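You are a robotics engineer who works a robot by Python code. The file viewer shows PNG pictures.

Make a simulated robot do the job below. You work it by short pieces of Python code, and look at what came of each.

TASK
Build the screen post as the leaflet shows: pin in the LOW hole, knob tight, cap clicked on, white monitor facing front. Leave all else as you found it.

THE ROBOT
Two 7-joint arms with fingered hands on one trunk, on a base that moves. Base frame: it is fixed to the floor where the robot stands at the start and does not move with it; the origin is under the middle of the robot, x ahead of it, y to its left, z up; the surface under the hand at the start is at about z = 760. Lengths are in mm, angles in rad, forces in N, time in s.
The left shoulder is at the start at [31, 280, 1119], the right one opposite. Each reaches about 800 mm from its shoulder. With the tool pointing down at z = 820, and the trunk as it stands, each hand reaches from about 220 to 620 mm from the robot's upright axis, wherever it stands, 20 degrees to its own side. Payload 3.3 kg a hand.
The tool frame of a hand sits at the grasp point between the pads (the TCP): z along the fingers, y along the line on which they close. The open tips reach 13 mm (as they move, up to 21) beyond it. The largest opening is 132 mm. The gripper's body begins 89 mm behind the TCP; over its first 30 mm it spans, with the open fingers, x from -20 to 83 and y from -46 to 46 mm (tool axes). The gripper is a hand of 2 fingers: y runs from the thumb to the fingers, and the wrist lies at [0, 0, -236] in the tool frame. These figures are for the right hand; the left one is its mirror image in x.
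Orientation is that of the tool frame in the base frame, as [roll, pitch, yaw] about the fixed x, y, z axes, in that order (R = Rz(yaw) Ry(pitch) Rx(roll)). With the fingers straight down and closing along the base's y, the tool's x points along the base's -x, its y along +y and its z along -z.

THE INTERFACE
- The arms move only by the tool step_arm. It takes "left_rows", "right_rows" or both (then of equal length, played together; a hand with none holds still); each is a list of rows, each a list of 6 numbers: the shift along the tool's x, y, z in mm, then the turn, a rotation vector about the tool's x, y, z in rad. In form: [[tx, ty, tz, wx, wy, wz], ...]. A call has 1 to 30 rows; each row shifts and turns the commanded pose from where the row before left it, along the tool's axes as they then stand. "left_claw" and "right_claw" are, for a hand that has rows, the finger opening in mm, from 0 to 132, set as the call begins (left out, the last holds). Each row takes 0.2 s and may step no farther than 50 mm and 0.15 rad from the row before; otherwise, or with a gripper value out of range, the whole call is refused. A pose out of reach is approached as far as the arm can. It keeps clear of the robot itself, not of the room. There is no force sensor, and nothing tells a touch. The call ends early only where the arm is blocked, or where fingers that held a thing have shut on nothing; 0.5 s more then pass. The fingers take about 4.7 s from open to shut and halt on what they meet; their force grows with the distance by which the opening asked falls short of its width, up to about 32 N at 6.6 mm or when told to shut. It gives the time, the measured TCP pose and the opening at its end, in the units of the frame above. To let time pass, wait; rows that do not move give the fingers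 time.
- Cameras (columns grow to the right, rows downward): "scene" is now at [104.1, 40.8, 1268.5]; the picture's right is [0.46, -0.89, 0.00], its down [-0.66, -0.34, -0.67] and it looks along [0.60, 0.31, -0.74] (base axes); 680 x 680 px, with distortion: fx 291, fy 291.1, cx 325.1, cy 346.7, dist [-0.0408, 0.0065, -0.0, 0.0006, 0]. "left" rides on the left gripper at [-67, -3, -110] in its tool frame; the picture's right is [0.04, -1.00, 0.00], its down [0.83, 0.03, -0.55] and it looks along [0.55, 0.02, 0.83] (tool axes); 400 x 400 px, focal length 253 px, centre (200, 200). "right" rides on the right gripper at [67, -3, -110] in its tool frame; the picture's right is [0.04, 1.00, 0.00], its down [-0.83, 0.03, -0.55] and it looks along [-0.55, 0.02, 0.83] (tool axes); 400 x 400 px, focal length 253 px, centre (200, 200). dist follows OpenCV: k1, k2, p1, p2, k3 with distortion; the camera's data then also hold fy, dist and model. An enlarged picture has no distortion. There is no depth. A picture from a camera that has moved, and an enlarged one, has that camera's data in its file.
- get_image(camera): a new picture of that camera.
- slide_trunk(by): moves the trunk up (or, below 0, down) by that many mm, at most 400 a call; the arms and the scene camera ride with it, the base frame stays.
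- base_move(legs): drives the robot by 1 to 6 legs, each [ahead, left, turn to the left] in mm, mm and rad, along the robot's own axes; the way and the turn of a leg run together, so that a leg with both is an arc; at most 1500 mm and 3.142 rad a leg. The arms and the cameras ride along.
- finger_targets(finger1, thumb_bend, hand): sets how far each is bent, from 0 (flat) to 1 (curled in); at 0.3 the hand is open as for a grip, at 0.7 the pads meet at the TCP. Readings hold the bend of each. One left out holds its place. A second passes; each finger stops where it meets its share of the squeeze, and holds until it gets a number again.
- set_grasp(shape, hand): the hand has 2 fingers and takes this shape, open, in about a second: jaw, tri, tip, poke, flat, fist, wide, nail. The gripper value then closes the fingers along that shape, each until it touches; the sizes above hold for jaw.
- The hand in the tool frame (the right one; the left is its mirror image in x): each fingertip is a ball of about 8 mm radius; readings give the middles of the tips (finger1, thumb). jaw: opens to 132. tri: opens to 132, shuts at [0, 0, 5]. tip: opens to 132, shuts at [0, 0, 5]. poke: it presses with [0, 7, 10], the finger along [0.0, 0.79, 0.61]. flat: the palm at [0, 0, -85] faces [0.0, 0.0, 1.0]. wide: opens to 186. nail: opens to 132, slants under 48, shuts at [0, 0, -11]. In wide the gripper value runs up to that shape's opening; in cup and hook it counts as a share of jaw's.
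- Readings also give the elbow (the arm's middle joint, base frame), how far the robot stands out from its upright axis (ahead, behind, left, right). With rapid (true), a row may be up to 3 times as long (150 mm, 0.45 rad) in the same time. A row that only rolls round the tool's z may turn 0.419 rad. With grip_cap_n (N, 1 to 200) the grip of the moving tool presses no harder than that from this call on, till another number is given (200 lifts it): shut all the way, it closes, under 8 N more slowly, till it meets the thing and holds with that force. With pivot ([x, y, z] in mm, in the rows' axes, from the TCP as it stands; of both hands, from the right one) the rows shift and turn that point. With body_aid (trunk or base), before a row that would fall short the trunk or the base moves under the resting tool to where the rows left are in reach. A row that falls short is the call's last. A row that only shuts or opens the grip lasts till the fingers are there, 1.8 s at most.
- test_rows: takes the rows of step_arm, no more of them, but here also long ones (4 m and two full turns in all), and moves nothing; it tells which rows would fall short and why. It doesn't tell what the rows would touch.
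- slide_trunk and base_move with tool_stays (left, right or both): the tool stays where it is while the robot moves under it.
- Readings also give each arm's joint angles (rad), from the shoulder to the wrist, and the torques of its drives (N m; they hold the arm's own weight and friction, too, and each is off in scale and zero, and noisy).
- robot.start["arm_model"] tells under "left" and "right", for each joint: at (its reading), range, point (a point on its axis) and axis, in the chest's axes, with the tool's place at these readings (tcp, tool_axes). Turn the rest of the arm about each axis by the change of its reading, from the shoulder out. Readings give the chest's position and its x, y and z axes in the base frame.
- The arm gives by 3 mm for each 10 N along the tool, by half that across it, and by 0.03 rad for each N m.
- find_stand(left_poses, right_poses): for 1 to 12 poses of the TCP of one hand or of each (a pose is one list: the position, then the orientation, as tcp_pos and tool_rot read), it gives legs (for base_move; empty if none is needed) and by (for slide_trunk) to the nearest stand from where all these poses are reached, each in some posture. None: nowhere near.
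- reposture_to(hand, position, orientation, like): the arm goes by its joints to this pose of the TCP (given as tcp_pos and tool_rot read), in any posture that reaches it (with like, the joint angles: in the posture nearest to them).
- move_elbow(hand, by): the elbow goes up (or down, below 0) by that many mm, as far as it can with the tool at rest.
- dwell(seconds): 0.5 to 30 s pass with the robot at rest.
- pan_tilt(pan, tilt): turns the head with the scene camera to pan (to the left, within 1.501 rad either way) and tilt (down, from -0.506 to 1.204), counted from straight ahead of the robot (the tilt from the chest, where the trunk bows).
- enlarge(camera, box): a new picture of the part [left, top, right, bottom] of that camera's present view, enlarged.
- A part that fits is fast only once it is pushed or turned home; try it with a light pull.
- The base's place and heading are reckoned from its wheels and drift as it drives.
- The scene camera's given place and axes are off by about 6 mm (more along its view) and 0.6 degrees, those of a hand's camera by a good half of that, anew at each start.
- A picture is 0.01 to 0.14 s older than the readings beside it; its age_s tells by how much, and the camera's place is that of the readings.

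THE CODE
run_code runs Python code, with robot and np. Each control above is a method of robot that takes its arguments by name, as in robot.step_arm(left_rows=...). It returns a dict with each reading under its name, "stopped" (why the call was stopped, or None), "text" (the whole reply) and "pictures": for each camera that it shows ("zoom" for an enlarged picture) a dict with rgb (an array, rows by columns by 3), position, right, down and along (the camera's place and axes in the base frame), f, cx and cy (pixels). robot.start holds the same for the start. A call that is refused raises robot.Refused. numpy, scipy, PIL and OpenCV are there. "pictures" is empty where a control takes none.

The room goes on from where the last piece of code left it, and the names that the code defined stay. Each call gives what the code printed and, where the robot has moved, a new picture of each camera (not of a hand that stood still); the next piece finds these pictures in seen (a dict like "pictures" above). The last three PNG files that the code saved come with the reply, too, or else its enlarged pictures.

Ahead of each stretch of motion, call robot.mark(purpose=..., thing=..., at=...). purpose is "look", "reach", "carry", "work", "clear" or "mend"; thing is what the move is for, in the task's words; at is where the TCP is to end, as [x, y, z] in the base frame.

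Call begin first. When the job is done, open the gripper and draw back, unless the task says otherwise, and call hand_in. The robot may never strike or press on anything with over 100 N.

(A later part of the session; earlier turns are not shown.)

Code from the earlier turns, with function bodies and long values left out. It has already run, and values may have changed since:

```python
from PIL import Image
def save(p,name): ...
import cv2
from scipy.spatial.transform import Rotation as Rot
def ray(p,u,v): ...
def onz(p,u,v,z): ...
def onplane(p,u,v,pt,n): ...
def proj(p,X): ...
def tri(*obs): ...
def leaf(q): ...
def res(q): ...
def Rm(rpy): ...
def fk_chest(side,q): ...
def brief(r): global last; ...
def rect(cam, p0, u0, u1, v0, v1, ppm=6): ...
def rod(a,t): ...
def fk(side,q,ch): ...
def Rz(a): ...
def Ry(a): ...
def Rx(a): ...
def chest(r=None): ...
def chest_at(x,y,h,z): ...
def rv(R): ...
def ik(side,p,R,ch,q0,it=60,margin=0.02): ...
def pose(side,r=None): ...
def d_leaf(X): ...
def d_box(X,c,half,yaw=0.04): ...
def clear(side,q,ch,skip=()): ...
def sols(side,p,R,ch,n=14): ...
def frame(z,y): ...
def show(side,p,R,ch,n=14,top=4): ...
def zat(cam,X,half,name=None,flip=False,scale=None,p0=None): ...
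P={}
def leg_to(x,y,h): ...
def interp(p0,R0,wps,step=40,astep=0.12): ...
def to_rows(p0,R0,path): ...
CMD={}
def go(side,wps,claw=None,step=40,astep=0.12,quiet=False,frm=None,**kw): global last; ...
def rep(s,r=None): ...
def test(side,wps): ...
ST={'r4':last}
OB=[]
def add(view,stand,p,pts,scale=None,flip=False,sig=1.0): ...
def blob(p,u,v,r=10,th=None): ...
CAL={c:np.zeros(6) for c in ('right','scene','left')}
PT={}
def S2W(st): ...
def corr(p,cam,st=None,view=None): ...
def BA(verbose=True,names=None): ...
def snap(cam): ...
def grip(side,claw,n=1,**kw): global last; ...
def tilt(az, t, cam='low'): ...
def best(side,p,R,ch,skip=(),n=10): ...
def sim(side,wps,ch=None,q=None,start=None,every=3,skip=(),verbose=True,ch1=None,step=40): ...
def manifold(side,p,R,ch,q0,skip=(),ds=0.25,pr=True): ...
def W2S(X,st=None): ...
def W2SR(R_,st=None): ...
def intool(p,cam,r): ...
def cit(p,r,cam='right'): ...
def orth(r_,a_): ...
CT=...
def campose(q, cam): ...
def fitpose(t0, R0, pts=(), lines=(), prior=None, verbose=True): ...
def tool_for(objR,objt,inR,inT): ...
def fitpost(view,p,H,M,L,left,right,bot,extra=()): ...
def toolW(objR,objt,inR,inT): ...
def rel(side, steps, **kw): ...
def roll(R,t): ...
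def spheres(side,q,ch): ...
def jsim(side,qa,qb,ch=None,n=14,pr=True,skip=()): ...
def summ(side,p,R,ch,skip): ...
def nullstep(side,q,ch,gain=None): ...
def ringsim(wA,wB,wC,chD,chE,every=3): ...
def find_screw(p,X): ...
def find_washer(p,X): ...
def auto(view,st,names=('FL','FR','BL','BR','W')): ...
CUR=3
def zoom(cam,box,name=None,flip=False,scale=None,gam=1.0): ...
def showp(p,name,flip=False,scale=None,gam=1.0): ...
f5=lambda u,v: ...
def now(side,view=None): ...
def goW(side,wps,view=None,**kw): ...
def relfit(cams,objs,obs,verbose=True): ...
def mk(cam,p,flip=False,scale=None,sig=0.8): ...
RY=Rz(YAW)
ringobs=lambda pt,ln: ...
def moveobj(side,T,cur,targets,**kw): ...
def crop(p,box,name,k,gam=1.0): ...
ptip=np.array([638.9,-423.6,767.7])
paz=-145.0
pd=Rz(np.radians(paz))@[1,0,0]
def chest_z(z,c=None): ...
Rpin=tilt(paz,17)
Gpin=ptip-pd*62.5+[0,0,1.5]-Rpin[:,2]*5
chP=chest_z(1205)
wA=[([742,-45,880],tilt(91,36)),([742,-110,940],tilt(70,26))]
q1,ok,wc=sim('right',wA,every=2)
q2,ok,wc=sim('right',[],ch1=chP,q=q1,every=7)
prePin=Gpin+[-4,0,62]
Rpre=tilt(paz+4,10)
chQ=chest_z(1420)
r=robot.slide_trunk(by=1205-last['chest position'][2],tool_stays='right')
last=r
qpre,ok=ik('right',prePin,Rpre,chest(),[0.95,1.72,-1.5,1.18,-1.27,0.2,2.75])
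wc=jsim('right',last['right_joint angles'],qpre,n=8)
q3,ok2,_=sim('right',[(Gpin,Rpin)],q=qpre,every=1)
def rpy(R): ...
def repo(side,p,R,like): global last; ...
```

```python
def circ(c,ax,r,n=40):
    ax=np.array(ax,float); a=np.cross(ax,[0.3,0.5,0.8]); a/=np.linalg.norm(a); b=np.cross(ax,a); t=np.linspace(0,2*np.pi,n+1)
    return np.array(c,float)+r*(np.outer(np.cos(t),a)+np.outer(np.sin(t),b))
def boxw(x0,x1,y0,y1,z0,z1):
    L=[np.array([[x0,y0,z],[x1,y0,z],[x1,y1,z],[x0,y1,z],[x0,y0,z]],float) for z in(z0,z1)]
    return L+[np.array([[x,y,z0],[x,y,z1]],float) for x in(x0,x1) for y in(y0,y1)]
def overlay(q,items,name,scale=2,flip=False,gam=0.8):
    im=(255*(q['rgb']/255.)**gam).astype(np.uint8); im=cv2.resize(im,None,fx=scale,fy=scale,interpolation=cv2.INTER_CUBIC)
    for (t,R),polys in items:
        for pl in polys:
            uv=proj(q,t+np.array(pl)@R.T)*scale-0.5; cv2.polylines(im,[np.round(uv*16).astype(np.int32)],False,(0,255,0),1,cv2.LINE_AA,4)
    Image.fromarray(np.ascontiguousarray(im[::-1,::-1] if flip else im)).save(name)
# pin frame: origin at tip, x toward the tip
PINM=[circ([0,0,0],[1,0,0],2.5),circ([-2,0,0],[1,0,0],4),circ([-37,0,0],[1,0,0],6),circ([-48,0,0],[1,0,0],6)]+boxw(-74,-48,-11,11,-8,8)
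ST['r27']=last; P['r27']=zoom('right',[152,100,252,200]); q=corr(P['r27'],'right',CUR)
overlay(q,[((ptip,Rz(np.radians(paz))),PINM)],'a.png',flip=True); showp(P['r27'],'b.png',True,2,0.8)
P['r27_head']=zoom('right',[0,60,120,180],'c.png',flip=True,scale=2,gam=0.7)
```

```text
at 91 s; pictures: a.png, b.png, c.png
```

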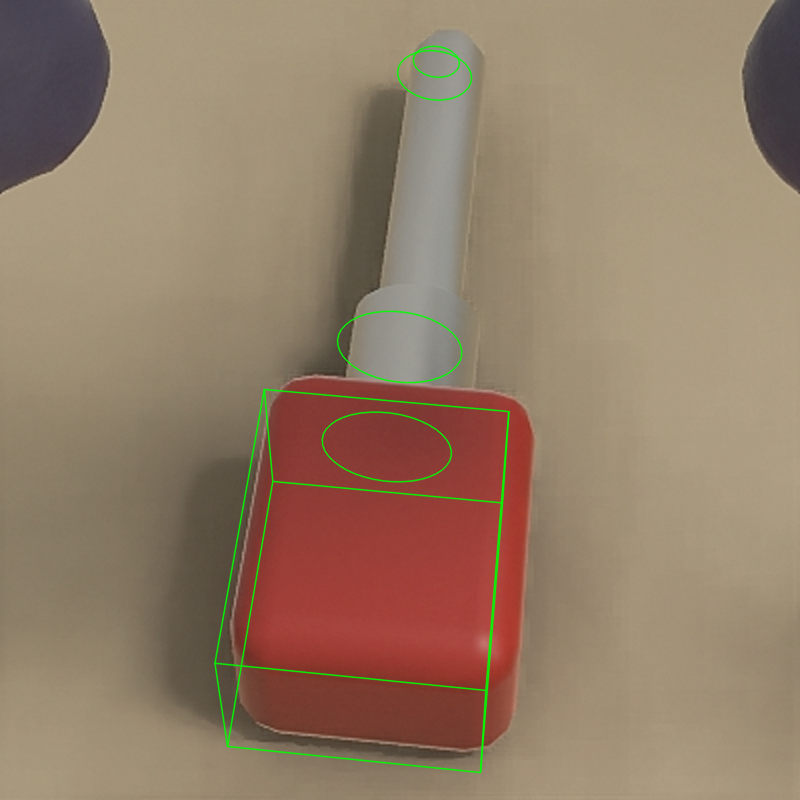

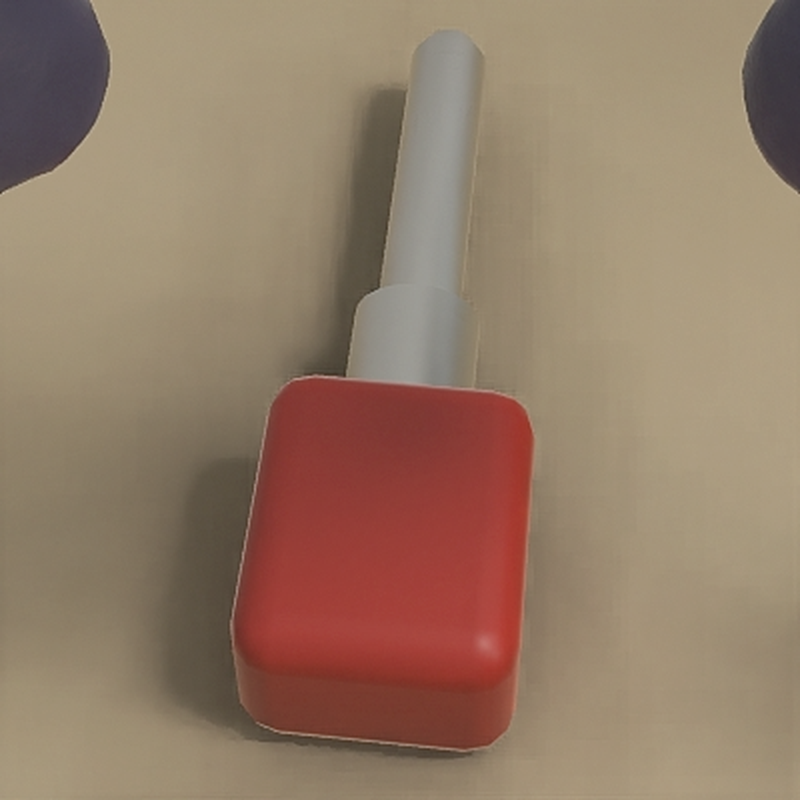

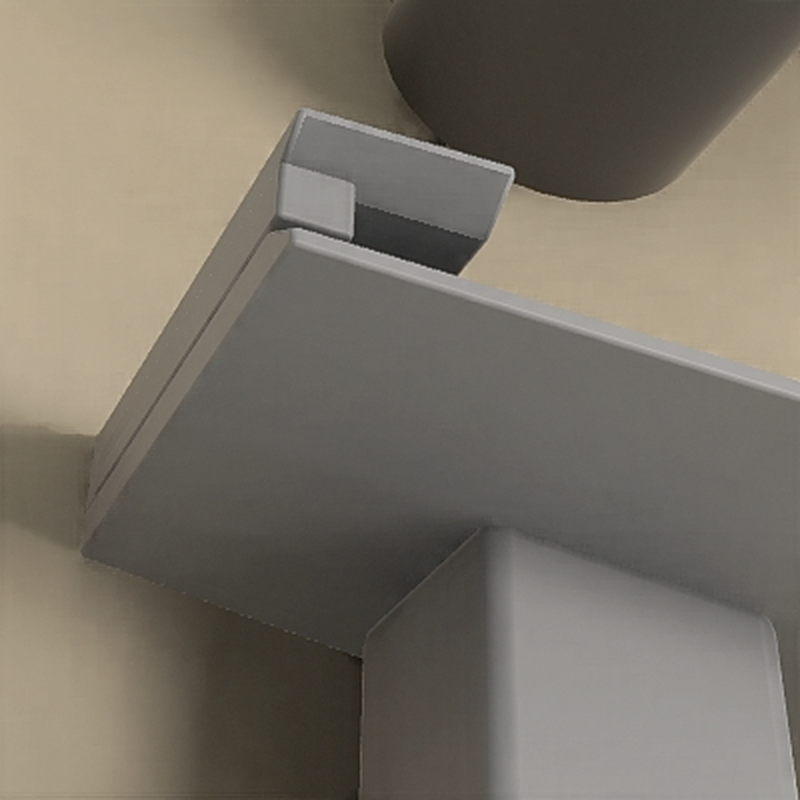

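```python
PINM=[circ([0,0,0],[1,0,0],2.5),circ([-2,0,0],[1,0,0],4),circ([-37,0,0],[1,0,0],6),circ([-48,0,0],[1,0,0],6)]+boxw(-74,-48,-12,12,-8,8)
paz=-144.6; RP0=Rz(np.radians(paz)); pt0=ptip+RP0@[1.8,-1.0,0.7]
Rpin=tilt(paz,17); Gpin=pt0+RP0@[-62,0,1.4]-Rpin[:,2]*5; print(Gpin)
goW('right',[(Gpin+[0,0,16],Rpin,24),(Gpin,Rpin,8)])
P['r28']=zoom('right',[125,125,275,275]); q=corr(P['r28'],'right',CUR)
overlay(q,[((pt0,RP0),PINM)],'a.png',flip=True)
```

```text
[ 688.583 -387.065  774.582]
right t 92.0 [ 689.8 -387.6  774.4] err [ 1.2 -0.5 -0.2] [-0.003 -0.005  0.004] w 42.8 elb [577.9, -294.0, 1155.8] 
   q [0.831, 1.408, -1.491, 0.756, -1.272, 0.262, 2.683] tq [3.15, 11.44, 2.96, -2.29, -0.2, -0.1, -0.06] chest z 1206.0 (-4, 'table', 'fing')
at 92 s; pictures: scene, right, a.png
```

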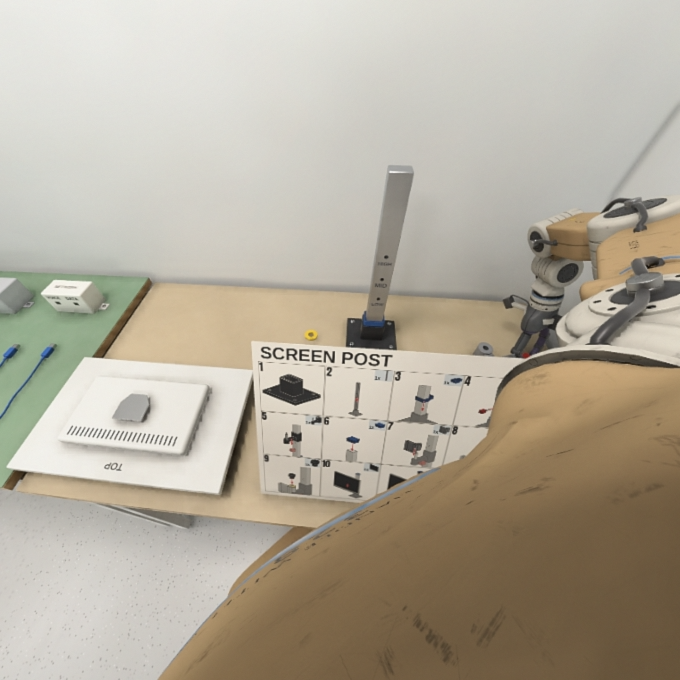

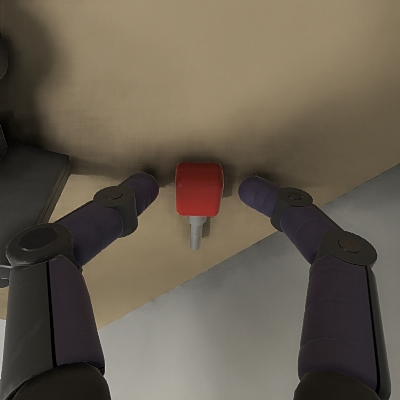

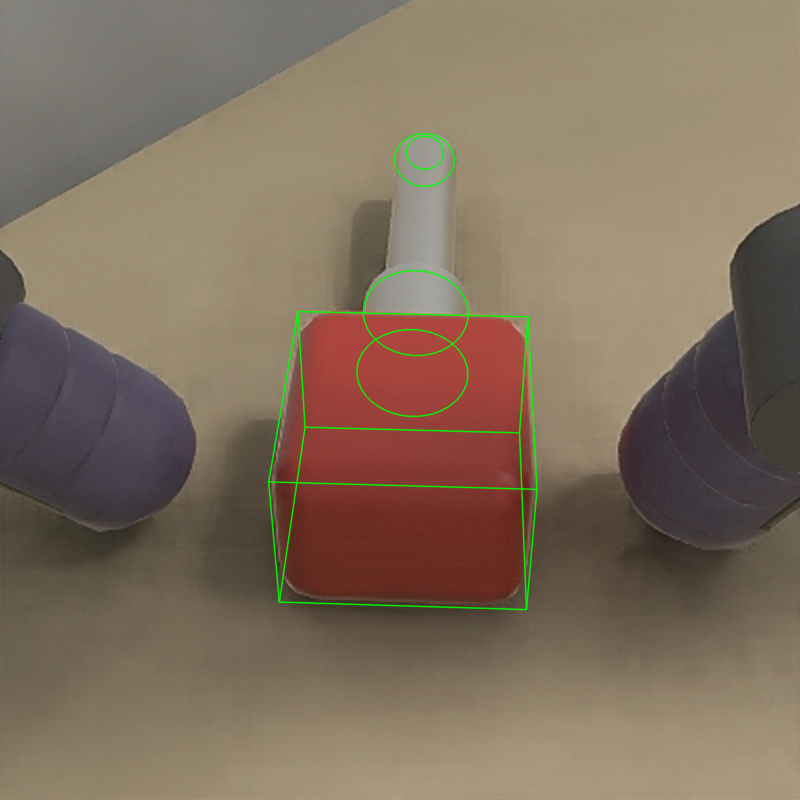

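```python
grip('right',0)
robot.mark(purpose="carry", thing="pin", at=[643,-1,911])
rel('right',[([0,0,16],8),([-6,8,40],20)])
P['r29']=zoom('right',[125,125,275,275],'a.png',True,2,0.8)
r=robot.slide_trunk(by=205); last=r; rep('right')
HOLE=PT['hL'].copy(); print(HOLE)
q28=corr(P['r28'],'right',CUR); t28,R28=campose(q28,'right'); pin_t=R28.T@(pt0-t28); pin_R=R28.T@RP0; print(pin_t)
pA,RA=toolW(RY,HOLE+RY@[-14,0,0],pin_R,pin_t); pB,RB=toolW(RY,HOLE+RY@[37,0,0],pin_R,pin_t)
FING=[20]; w=[([655,-200,950],tilt(-70,12)),(pA+[-3,-40,6],tilt(-8,16)),(pA,RA)]
q4,ok,wc=sim('right',w+[(pB,RB)],every=4)
```

```text
stop None w 22.1 [[0.5, 17.2, 4.5], [0.5, -18.0, 4.5]] [0.65, 0.63]
right t 95.2 [ 683.7 -377.9  814.9] [3.136, 0.294, 0.625] err [-1.2  0.3  0.5] [0. 0. 0.] w 22.1 elb [564.9, -316.3, 1186.1] 
   q [0.901, 1.546, -1.412, 0.979, -1.384, 0.164, 2.751] tq [3.29, 9.96, 3.59, -2.23, -0.48, 0.01, -0.13] chest [124.8, 45.4, 1206.0] (8, 'head', 'fing')
right t 98.2 [ 684.5 -378.6 1019.8] [3.136, 0.294, 0.625] err [ -0.4  -0.4 205.4] [0. 0. 0.] w 22.1 elb [568.6, -317.6, 1382.2] 
   q [0.445, 1.513, -0.895, 0.925, -1.442, 0.098, 2.709] tq [3.6, 15.35, 3.63, -1.31, -0.44, -0.01, -0.07] chest [122.4, 43.7, 1410.3] (83, 'rwall', 'fing')
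[715.297  -0.479 904.968]
[-59.673  -1.417  24.329]
0 [ 682. -363. 1014.] True [ 0.4   1.55 -0.92  1.11 -1.37  0.1   2.76] elb [ 563. -325. 1390.] (108, 'rwall', 'fing')
4 [ 671. -298.  988.] True [ 0.39  1.55 -0.94  1.51 -1.26 -0.09  2.69] elb [ 563. -325. 1389.] (125, 'rwall', 'upper')
8 [ 660. -233.  963.] True [ 0.41  1.45 -0.94  1.71 -1.24 -0.32  2.47] elb [ 568. -314. 1362.] (110, 'post', 'cam')
12 [ 651. -168.  943.] True [ 0.47  1.3  -0.98  1.81 -1.27 -0.53  2.21] elb [ 574. -291. 1327.] (89, 'post', 'wrist')
16 [ 642. -105.  930.] True [ 0.57  1.15 -1.08  1.84 -1.3  -0.7   1.93] elb [ 580. -257. 1297.] (56, 'leaf', 'cam')
20 [634. -41. 917.] True [ 0.65  1.02 -1.19  1.82 -1.22 -0.81  1.54] elb [ 584. -224. 1277.] (29, 'leaf', 'cam')
24 [688.  -0. 911.] True [ 0.73  0.95 -1.2   1.57 -1.07 -0.72  1.14] elb [ 590. -200. 1275.] (13, 'post', 'fing')
worst (13, 'post', 'fing') n 25
at 98 s; pictures: scene, right, left, a.png
```

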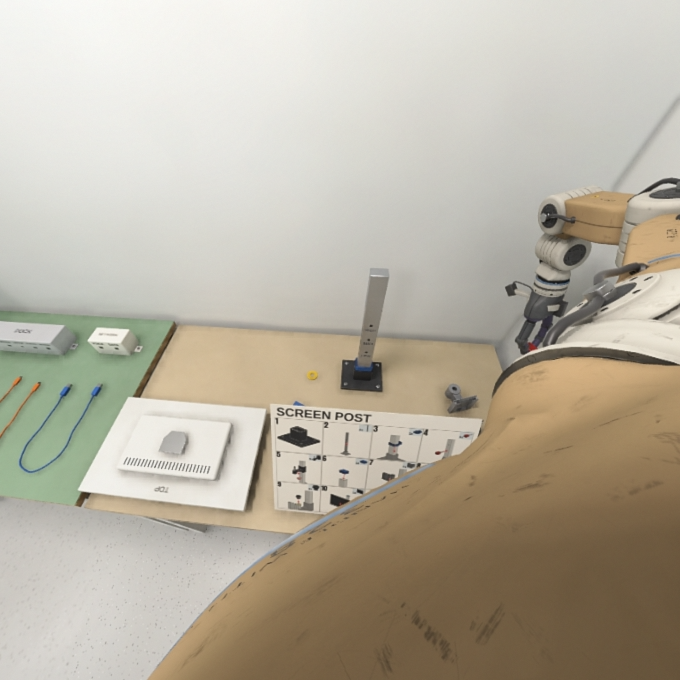

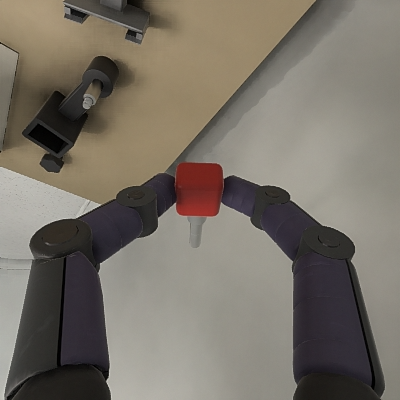

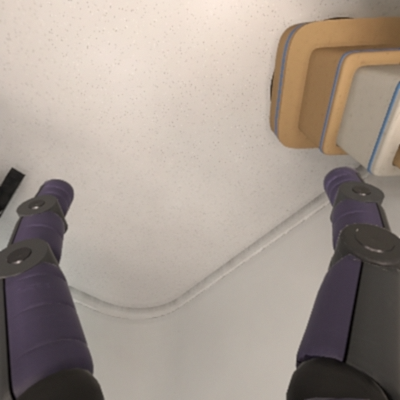

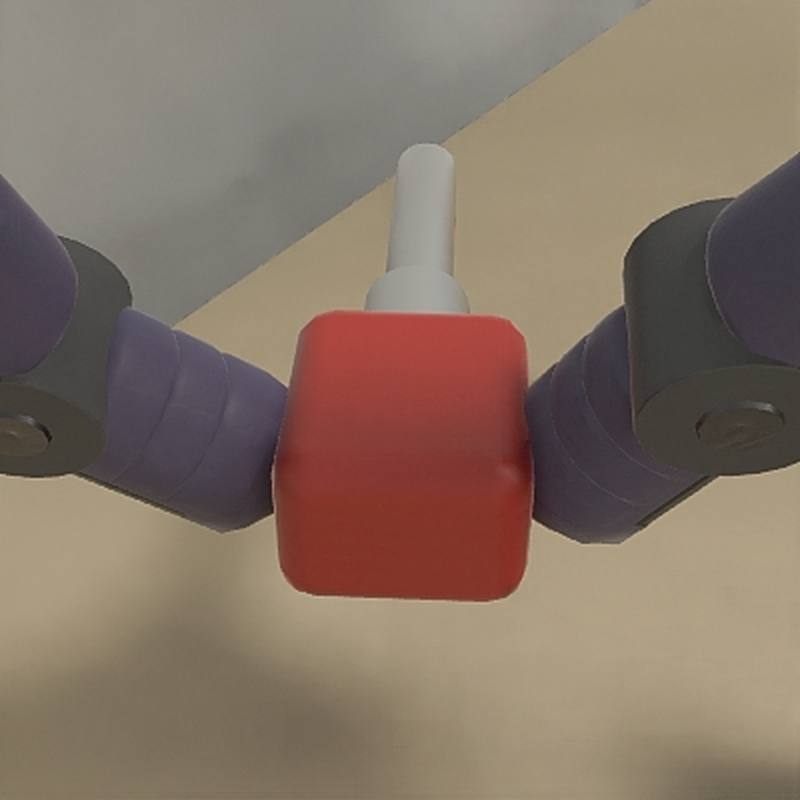

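```python
ST['r30']=last
P['r30_sl']=zoom('right',[10,50,135,175]); P['r30_head']=zoom('right',[60,0,155,95])
piv_=pin_t+pin_R@[-62,0,1.5]; pin_R=pin_R@Ry(0.027)@Rz(-0.004); pin_t=piv_+pin_R@[62,0,-1.5]
pA,RA=toolW(RY,HOLE+RY@[-14,0,0],pin_R,pin_t)
w=[([657,-200,950],tilt(-70,12)),(pA+[-1,-40,6],tilt(-8,17)),(pA,RA,20)]
q4,ok,wc=sim('right',w,verbose=False); print(ok,wc)
if ok:
    goW('right',w,astep=0.14); ST['r31']=last
    P['r31']=zoom('right',[125,150,275,300]); q=corr(P['r31'],'right',CUR); tt,RT=campose(q,'right')
    overlay(q,[((tt+RT@pin_t,RT@pin_R),PINM),((HOLE,RY),[circ([0,0,0],[1,0,0],4.3)])],'a.png',flip=True)
    showp(P['r30_sl'],'b.png',True,2,0.55)
    P['s31']=zat('scene',W2S(HOLE),57,'c.png')
```

```text
True (28, 'leaf', 'cam')
right t 103.0 [635.9   1.5 912. ] err [-1.1  2.7  1.1] [-0.002 -0.001  0.003] w 21.5 elb [574.5, -203.9, 1261.4] 
   q [0.604, 0.935, -1.117, 1.782, -1.18, -0.899, 1.321] tq [7.45, 6.19, 5.07, 2.8, 0.14, -0.18, -0.14] chest z 1410.9 (24, 'leaf', 'cam')
at 103 s; pictures: scene, right, a.png, b.png, c.png
```

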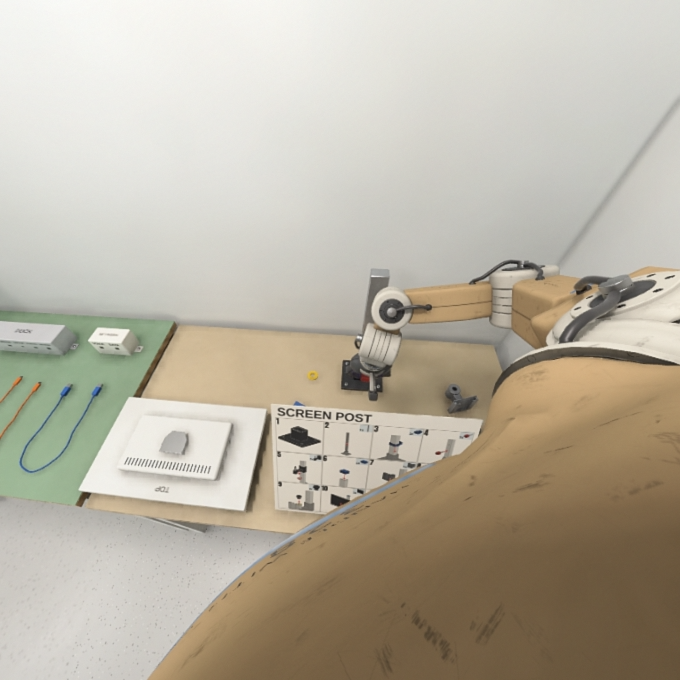

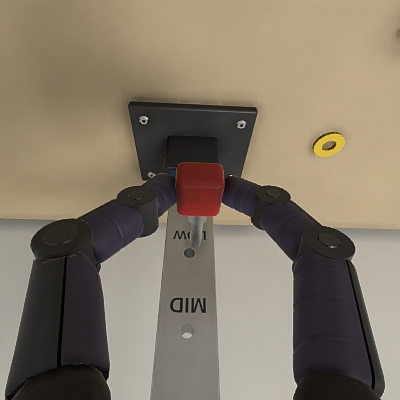

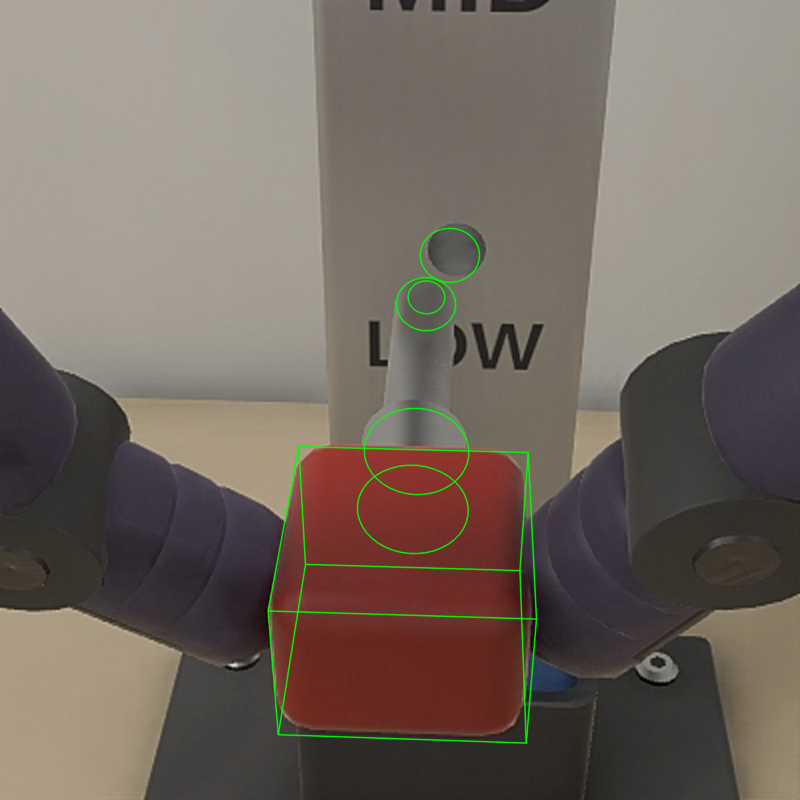

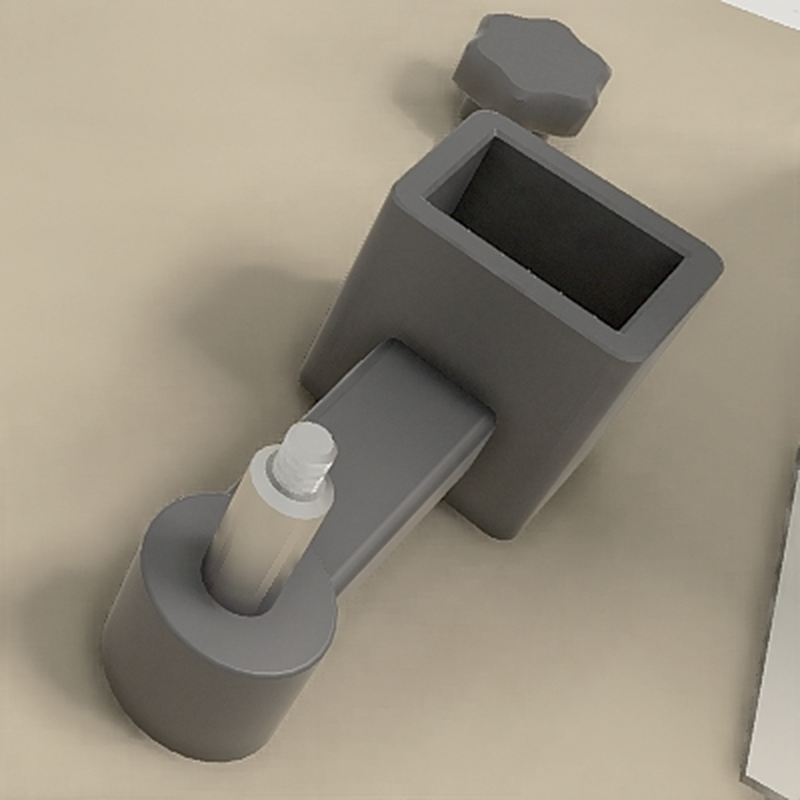

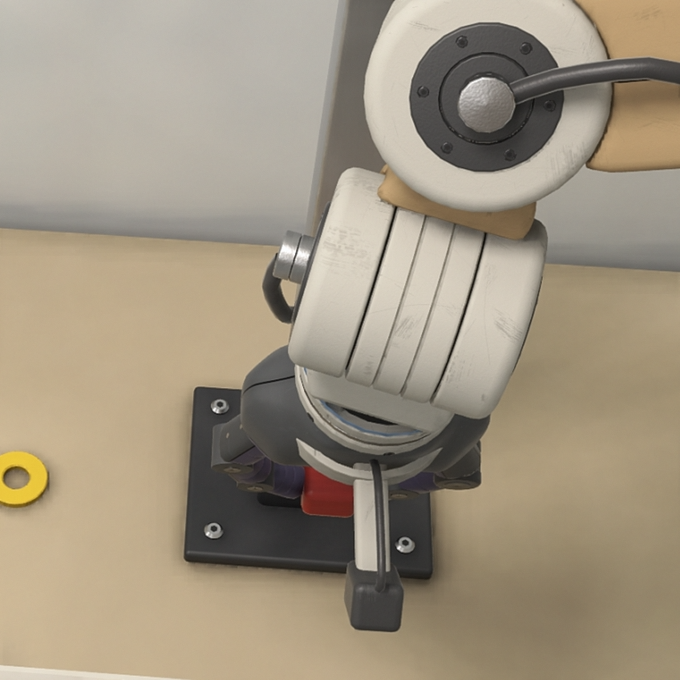

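```python
import inspect
auto('r31',3)
add('r31',3,P['r31'],dict(hL=(457,250)),flip=True,sig=1.0)
p=zoom('right',[155,298,221,364],'b.png',True,2,0.8); P['r31m']=p
def pnp(cam,view,extra=(),sp=1.5,sr=0.002):
    obs=[(cam,corr(o[3],cam,o[2]),'w','p',PT[o[4]],o[5],o[6],o[7]) for o in OB if o[0]==view]+list(extra)
    return relfit({cam:(sp,sr)},{'w':(np.zeros(3),np.eye(3),None)},obs)[1]
T=pnp('right','r31'); tt,RT=T['right']; cur=(tt+RT@pin_t,RT@pin_R); print(RY.T@(cur[0]-HOLE),rv(cur[1]@RY.T))
moveobj('right',T,cur,[(HOLE+RY@[-3,0,0],RY,5)])
ST['r32']=last; auto('r32',3); T=pnp('right','r32'); tt,RT=T['right']; cur=(tt+RT@pin_t,RT@pin_R); print(RY.T@(cur[0]-HOLE),rv(cur[1]@RY.T))
def camat(p,cam,T):
    tt,RT=T[cam]; t0,C0=CT[cam]; e=CAL[cam]; C=RT@C0@Rot.from_rotvec(e[3:]).as_matrix(); q=dict(p); q.update(position=tt+RT@(t0+C0@e[:3]),right=C[:,0],down=C[:,1],along=C[:,2]); return q
P['r32']=zoom('right',[162,205,228,271],'b.png',True,2,0.8)
overlay(camat(P['r32'],'right',T),[(cur,PINM),((HOLE,RY),[circ([0,0,0],[1,0,0],4.3)])],'a.png',flip=True)
```

```text
r31 found (mm off) {'FL': array([-1.7,  1.4]), 'FR': array([-0.9,  1.5]), 'BL': array([-2.7, -3.7]), 'BR': array([-1. ,  1.2]), 'W': array([-1.9,  0.2])}
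big res [(2, ('right', 'w', 'p', [5.5, 18.8]))] rms 5.72
 cam right [-2.14   1.058 -0.082  0.003 -0.002 -0.002]
[-16.92    3.896   1.406] [ 0.    -0.003  0.001]
right t 104.7 [650.2  -2.4 910. ] move err [ 0.2 -0.4 -0.8] [ 0.001 -0.003  0.002] w 21.5 elb [573.9, -210.7, 1263.7] 
   q [0.604, 0.96, -1.114, 1.74, -1.115, -0.862, 1.237] tq [7.47, 6.56, 5.08, 2.37, 0.16, -0.12, -0.14] (39, 'leaf', 'cam')
r32 found (mm off) {'FL': array([-0.2,  0.9]), 'FR': array([0.1, 1.1]), 'BL': array([-0.1,  0.8]), 'BR': array([0.3, 1. ]), 'W': array([ 0.2, -0.4])}
big res [(4, ('right', 'w', 'p', [-0.9, 2.9]))] rms 1.16
 cam right [-0.77   0.238 -0.372  0.002  0.    -0.004]
[-1.593 -1.481 -1.207] [-0.    -0.002 -0.   ]
at 105 s; pictures: scene, right, z.png, b.png, a.png
```

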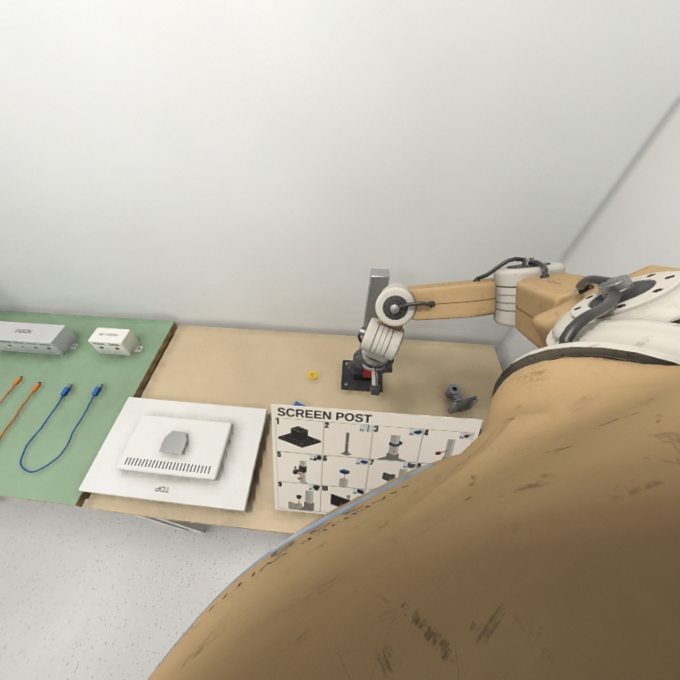

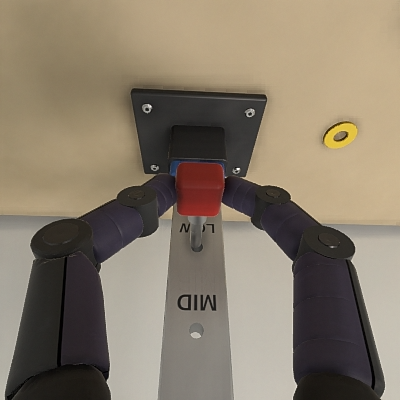

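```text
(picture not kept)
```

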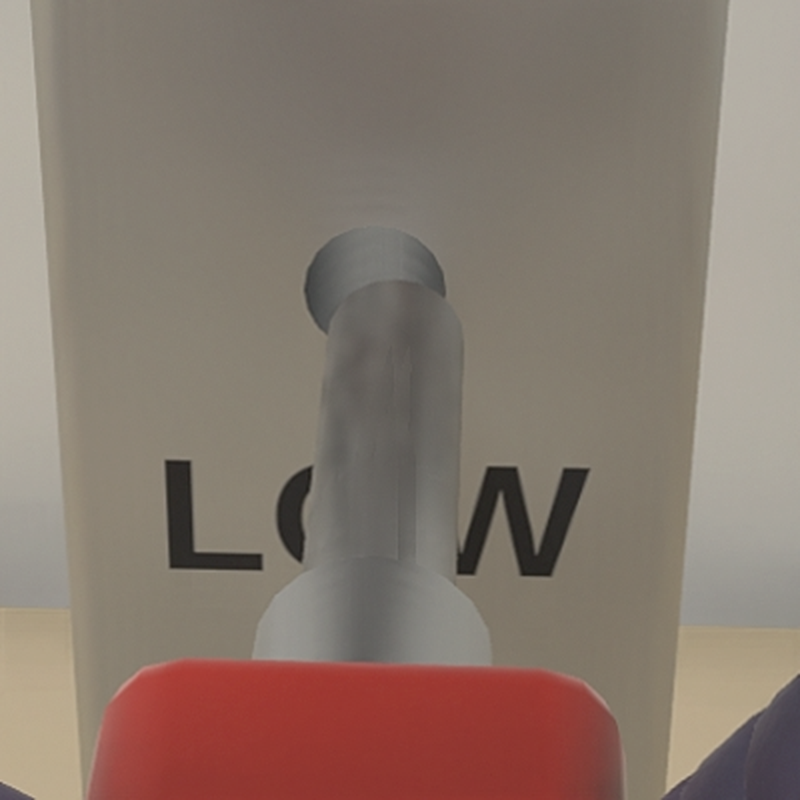

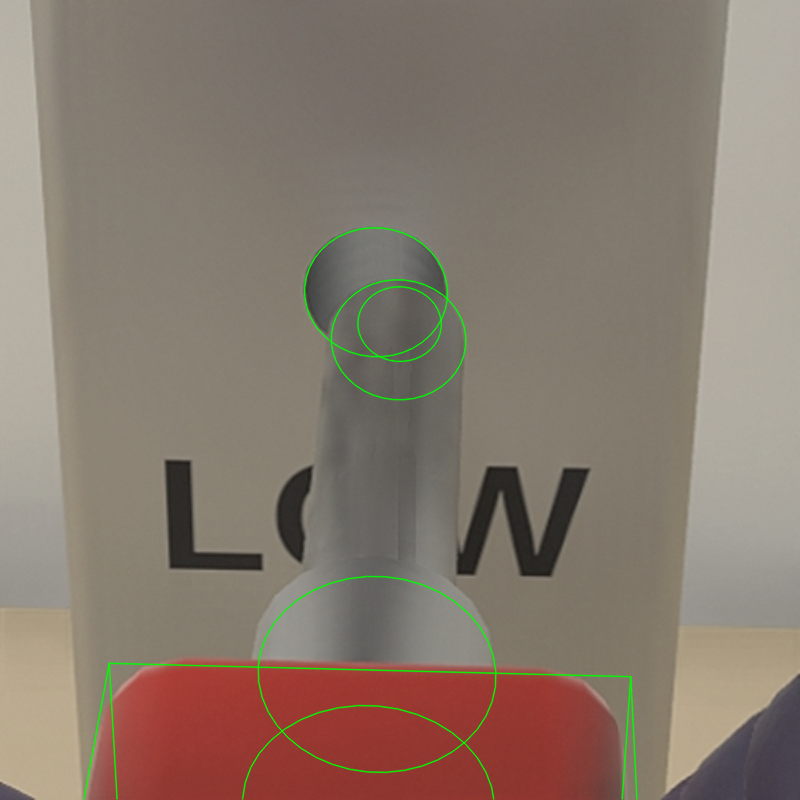

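```python
OB[:]=[o for o in OB if not(o[0]=='r31' and o[4]=='BL') and not (o[0] in('r31','r32') and o[4]=='W')]
robot.mark(purpose="work", thing="pin", at=[688,0,911])
moveobj('right',T,cur,[(HOLE+RY@[-1.2,-0.15,0],RY,1),(HOLE+RY@[13,-0.15,0],RY,2.5)])
ST['r33']=last; auto('r33',3,names=('FL','FR','BL','BR')); T=pnp('right','r33'); tt,RT=T['right']; cur=(tt+RT@pin_t,RT@pin_R); print(RY.T@(cur[0]-HOLE),rv(cur[1]@RY.T),last['right_fingertips'])
P['r33']=zoom('right',[145,155,250,260])
overlay(camat(P['r33'],'right',T),[(cur,PINM),((HOLE,RY),[circ([0,0,0],[1,0,0],4.3)])],'a.png',flip=True)
```

```text
right t 106.6 [663.8  -0.9 910.1] move err [-1.  -0.2 -1.2] [-0.001  0.008 -0.002] w 21.5 elb [578.2, -209.3, 1265.8] 
   q [0.627, 0.956, -1.103, 1.684, -1.11, -0.82, 1.187] tq [8.61, 6.39, 5.36, 2.1, 0.09, -0.1, -0.11] (39, 'post', 'fing')
r33 found (mm off) {'FL': array([-1.1, -0.3]), 'FR': array([-0.7, -0.3]), 'BL': array([-1.1, -0.5]), 'BR': array([-0.7, -0.5])}
big res [] rms 0.15
 cam right [-0.352  0.746  1.054  0.     0.     0.   ]
[12.377  0.609 -0.303] [-0.002  0.008  0.002] [[0.5, 17.2, 4.5], [0.5, -18.0, 4.5]]
at 107 s; pictures: scene, right, z.png, a.png
```

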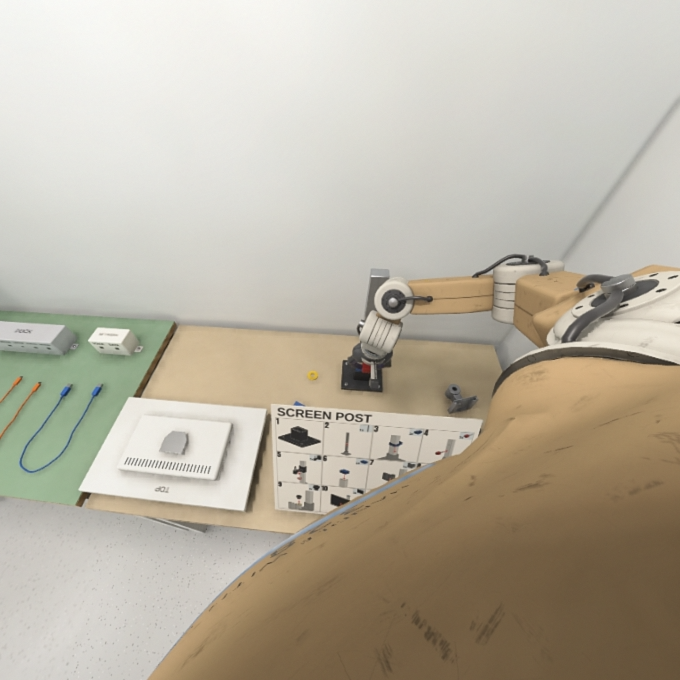

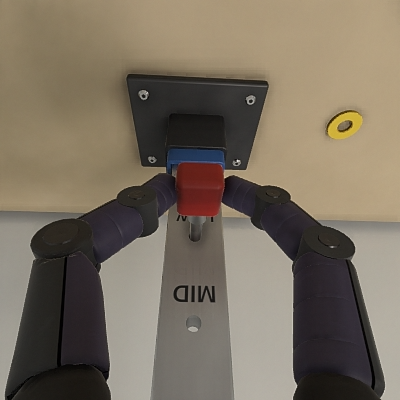

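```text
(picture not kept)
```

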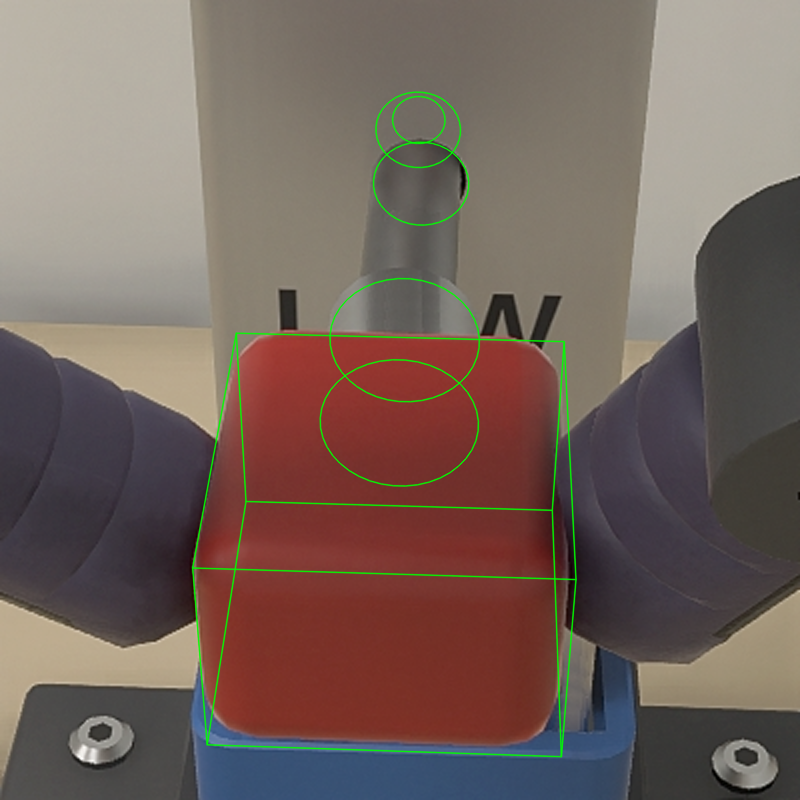

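```python
moveobj('right',T,cur,[(HOLE+RY@[29,0,0],RY,4.5),(HOLE+RY@[37.5,0,0],RY,2.2)])
ST['r34']=last; auto('r34',3,names=('FL','FR','BL','BR')); T=pnp('right','r34'); tt,RT=T['right']; cur=(tt+RT@pin_t,RT@pin_R); print(RY.T@(cur[0]-HOLE),rv(cur[1]@RY.T),last['right_fingertips'])
P['r34']=zoom('right',[145,155,250,260])
overlay(camat(P['r34'],'right',T),[(cur,PINM),((HOLE,RY),[circ([0,0,0],[1,0,0],6)])],'a.png',flip=True); showp(P['r34'],'b.png',True,2,.8)
```

```text
right t 108.5 [689.6  -2.4 910.4] move err [ 0.8 -1.6  0.6] [-0.003  0.002  0.002] w 21.5 elb [580.4, -204.5, 1268.6] 
   q [0.648, 0.958, -1.098, 1.597, -1.058, -0.777, 1.087] tq [8.82, 6.98, 5.41, 2.06, 0.13, -0.18, -0.07] (14, 'post', 'fing')
r34 found (mm off) {'FL': array([-2.7,  1.6]), 'FR': array([-2.3,  1.6]), 'BL': array([-2.7,  1.4]), 'BR': array([-2.4,  1.4])}
big res [] rms 0.13
 cam right [-1.399  2.146 -0.411  0.001  0.001  0.001]
[37.145  0.041 -1.116] [-0.003  0.002  0.003] [[0.5, 17.2, 4.5], [0.5, -18.0, 4.5]]
at 109 s; pictures: scene, right, z.png, a.png, b.png
```

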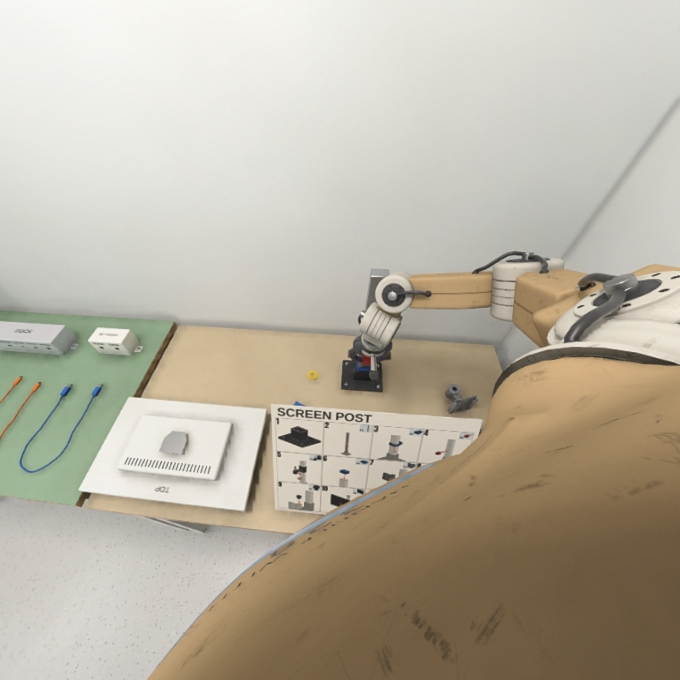

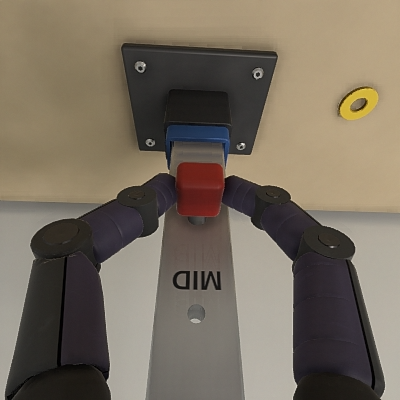

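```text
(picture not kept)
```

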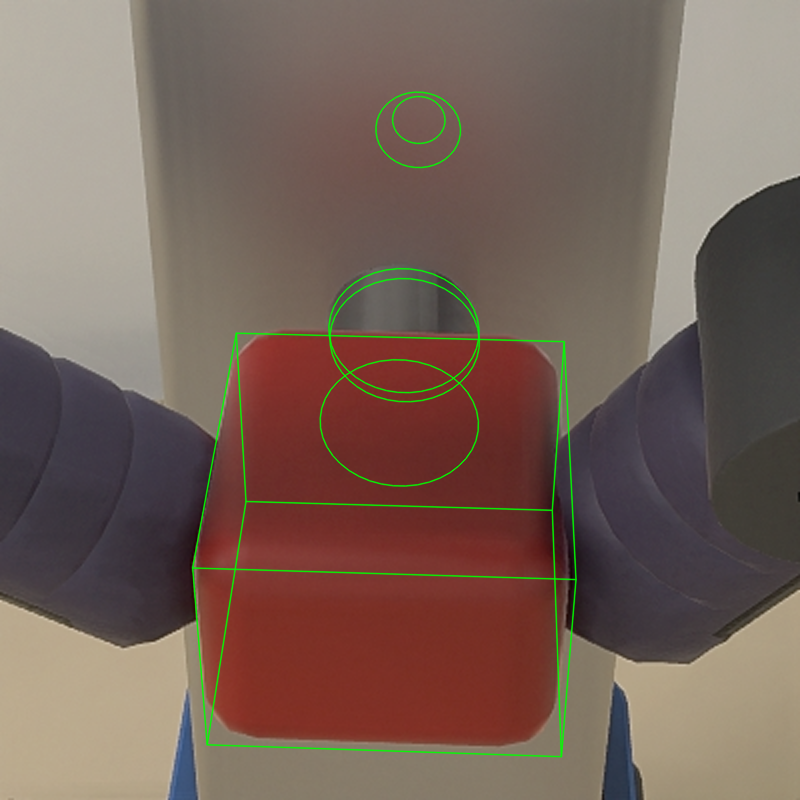

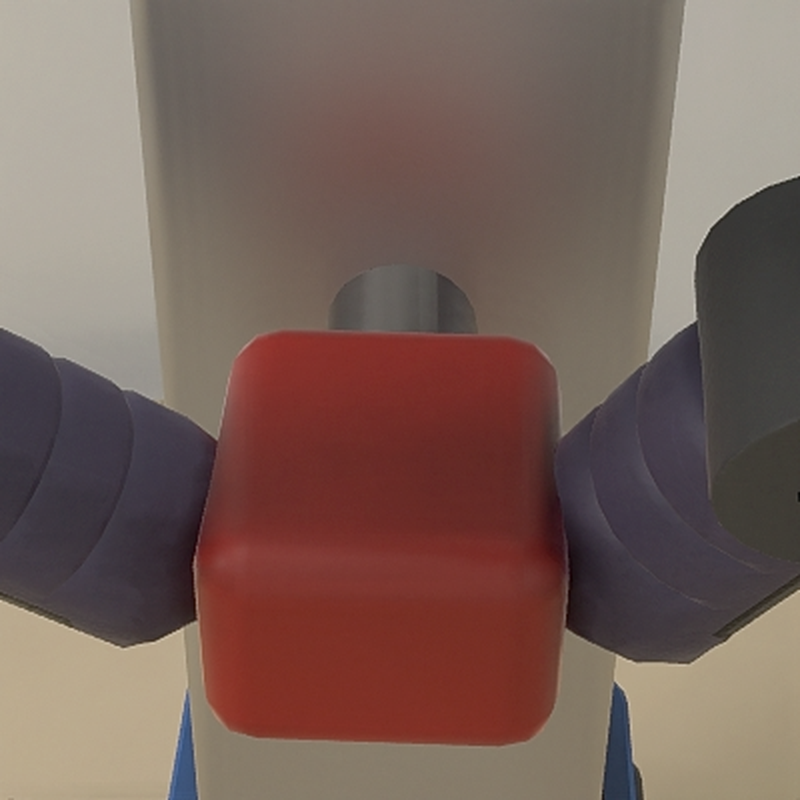

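```python
def wrench(side,r1,r0):
    q=np.array(r1[side+'_joint angles']); t,T,pts,axs=fk(side,q,chest(r1)); Jv=np.cross(axs,t-pts)/1000
    d=np.array(r1[side+'_joint torques'])-np.array(r0[side+'_joint torques']); w=1/np.array([.6,.6,.4,.4,.08,.08,.05])
    return np.linalg.lstsq(Jv*w[:,None],d*w,rcond=None)[0].round(1)
rel('right',[([2.5,0,0],1.3)]); print('force by hand',wrench('right',last,ST['r34']))
auto('r35',3,names=('FL','FR','BL','BR')); T=pnp('right','r35'); tt,RT=T['right']; cur=(tt+RT@pin_t,RT@pin_R); print(RY.T@(cur[0]-HOLE),rv(cur[1]@RY.T),last['right_fingertips'])
P['r35']=zoom('right',[145,155,250,260],'b.png',True,2,.8)
q=corr(P['r30_sl'],'right',3); fl=lambda u,v:(400-u/2,400-v/2)
c=[onz(q,*fl(u,v),830) for u,v in [(494,130),(693,258),(624,336),(421,198)]]; print(np.round(c,1))
crop(P['s10_parts'],[190,420,390,620],'a.png',4,0.5);
```

```text
right t 109.4 [688.4  -1.  912. ] [3.136, 0.32, -3.106] err [-2.1  0.7  1.8] [0.001 0.    0.   ] w 21.5 elb [580.4, -204.5, 1268.6] 
   q [0.649, 0.96, -1.098, 1.592, -1.054, -0.77, 1.08] tq [8.96, 8.29, 5.79, 1.03, 0.21, -0.63, -0.08] chest [120.4, 45.0, 1410.9] (14, 'post', 'fing')
force by hand [ 2.5 -0.5 -1.3]
r35 found (mm off) {'FL': array([-1.5,  0.2]), 'FR': array([-1.3,  0. ]), 'BL': array([-1.6,  0.1]), 'BR': array([-1.4, -0.1])}
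big res [] rms 0.21
 cam right [-0.33   1.206  0.328 -0.     0.     0.002]
[38.556 -0.531 -0.56 ] [-0.001  0.002  0.003] [[0.5, 17.2, 4.5], [0.5, -18.0, 4.5]]
[[ 458.  -304.4  830. ]
 [ 468.4 -263.5  830. ]
 [ 496.6 -270.5  830. ]
 [ 486.7 -311.5  830. ]]
at 109 s; pictures: scene, z.png, b.png, a.png
```

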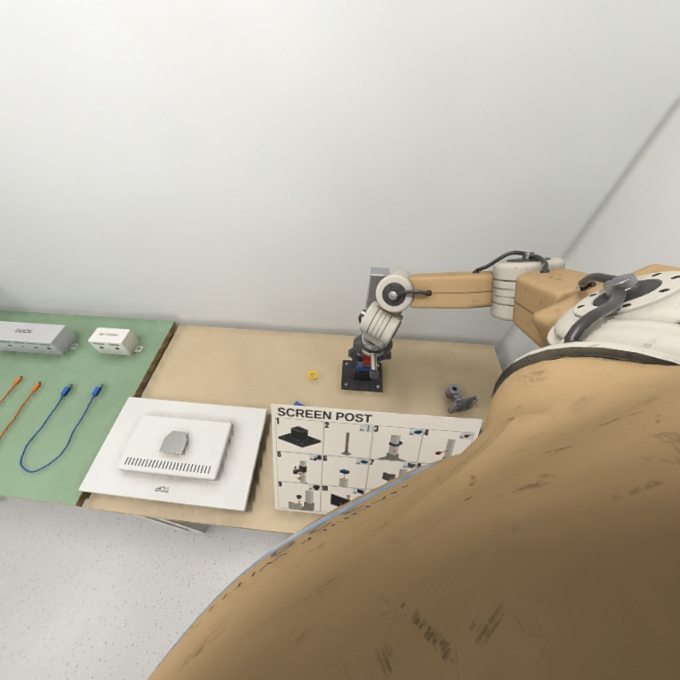

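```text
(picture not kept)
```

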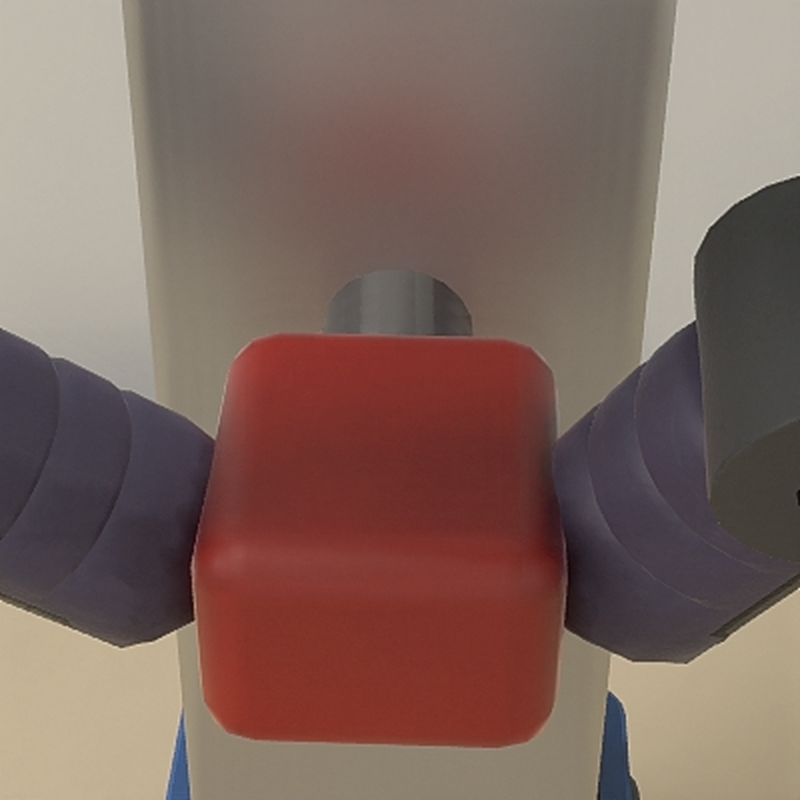

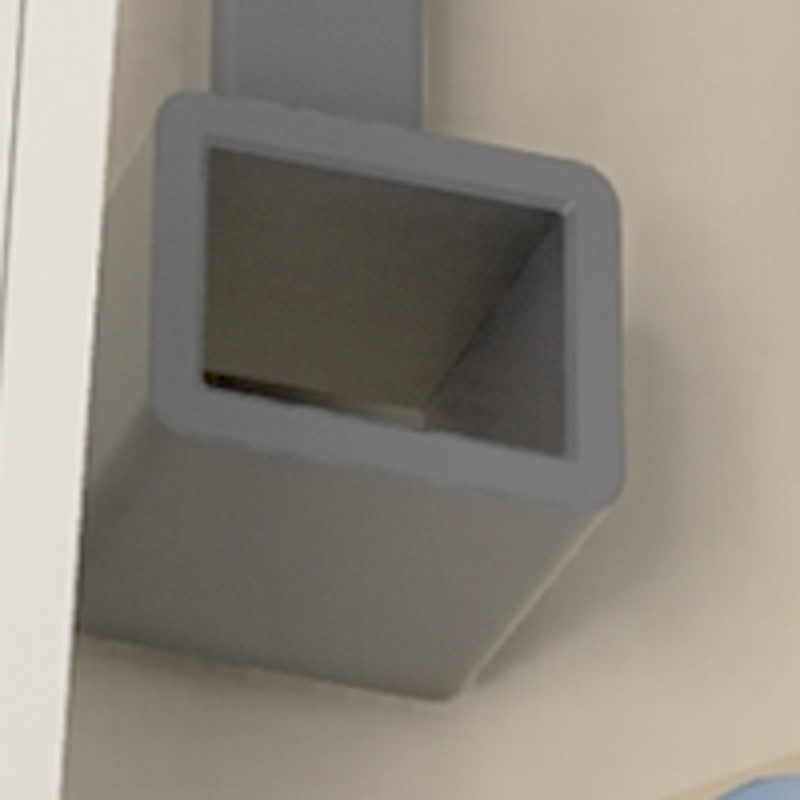

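```python
ST['r35']=last
pa=zoom('right',[130,195,270,335])
rel('right',[([3,0,0],1.5)]); print('force by hand',wrench('right',last,ST['r34']))
pb=zoom('right',[130,195,270,335])
Image.fromarray(np.hstack([pa['rgb'][::-1,::-1][:,100:300],pb['rgb'][::-1,::-1][:,100:300]])).resize((1000,1000),Image.BICUBIC).save('a.png')
```

```text
right t 110.3 [689.6  -1.7 910.6] [3.134, 0.319, -3.112] err [-1.8 -0.7 -1.4] [ 0.002  0.001 -0.005] w 22.3 elb [579.4, -208.5, 1270.9] 
   q [0.646, 0.96, -1.096, 1.585, -1.044, -0.768, 1.075] tq [10.7, 9.02, 7.09, 0.51, 0.75, -1.07, -0.04] chest [121.1, 44.3, 1411.2] (11, 'post', 'fing')
force by hand [ 5.1  0.6 -0.4]
at 110 s; pictures: scene, a.png
```

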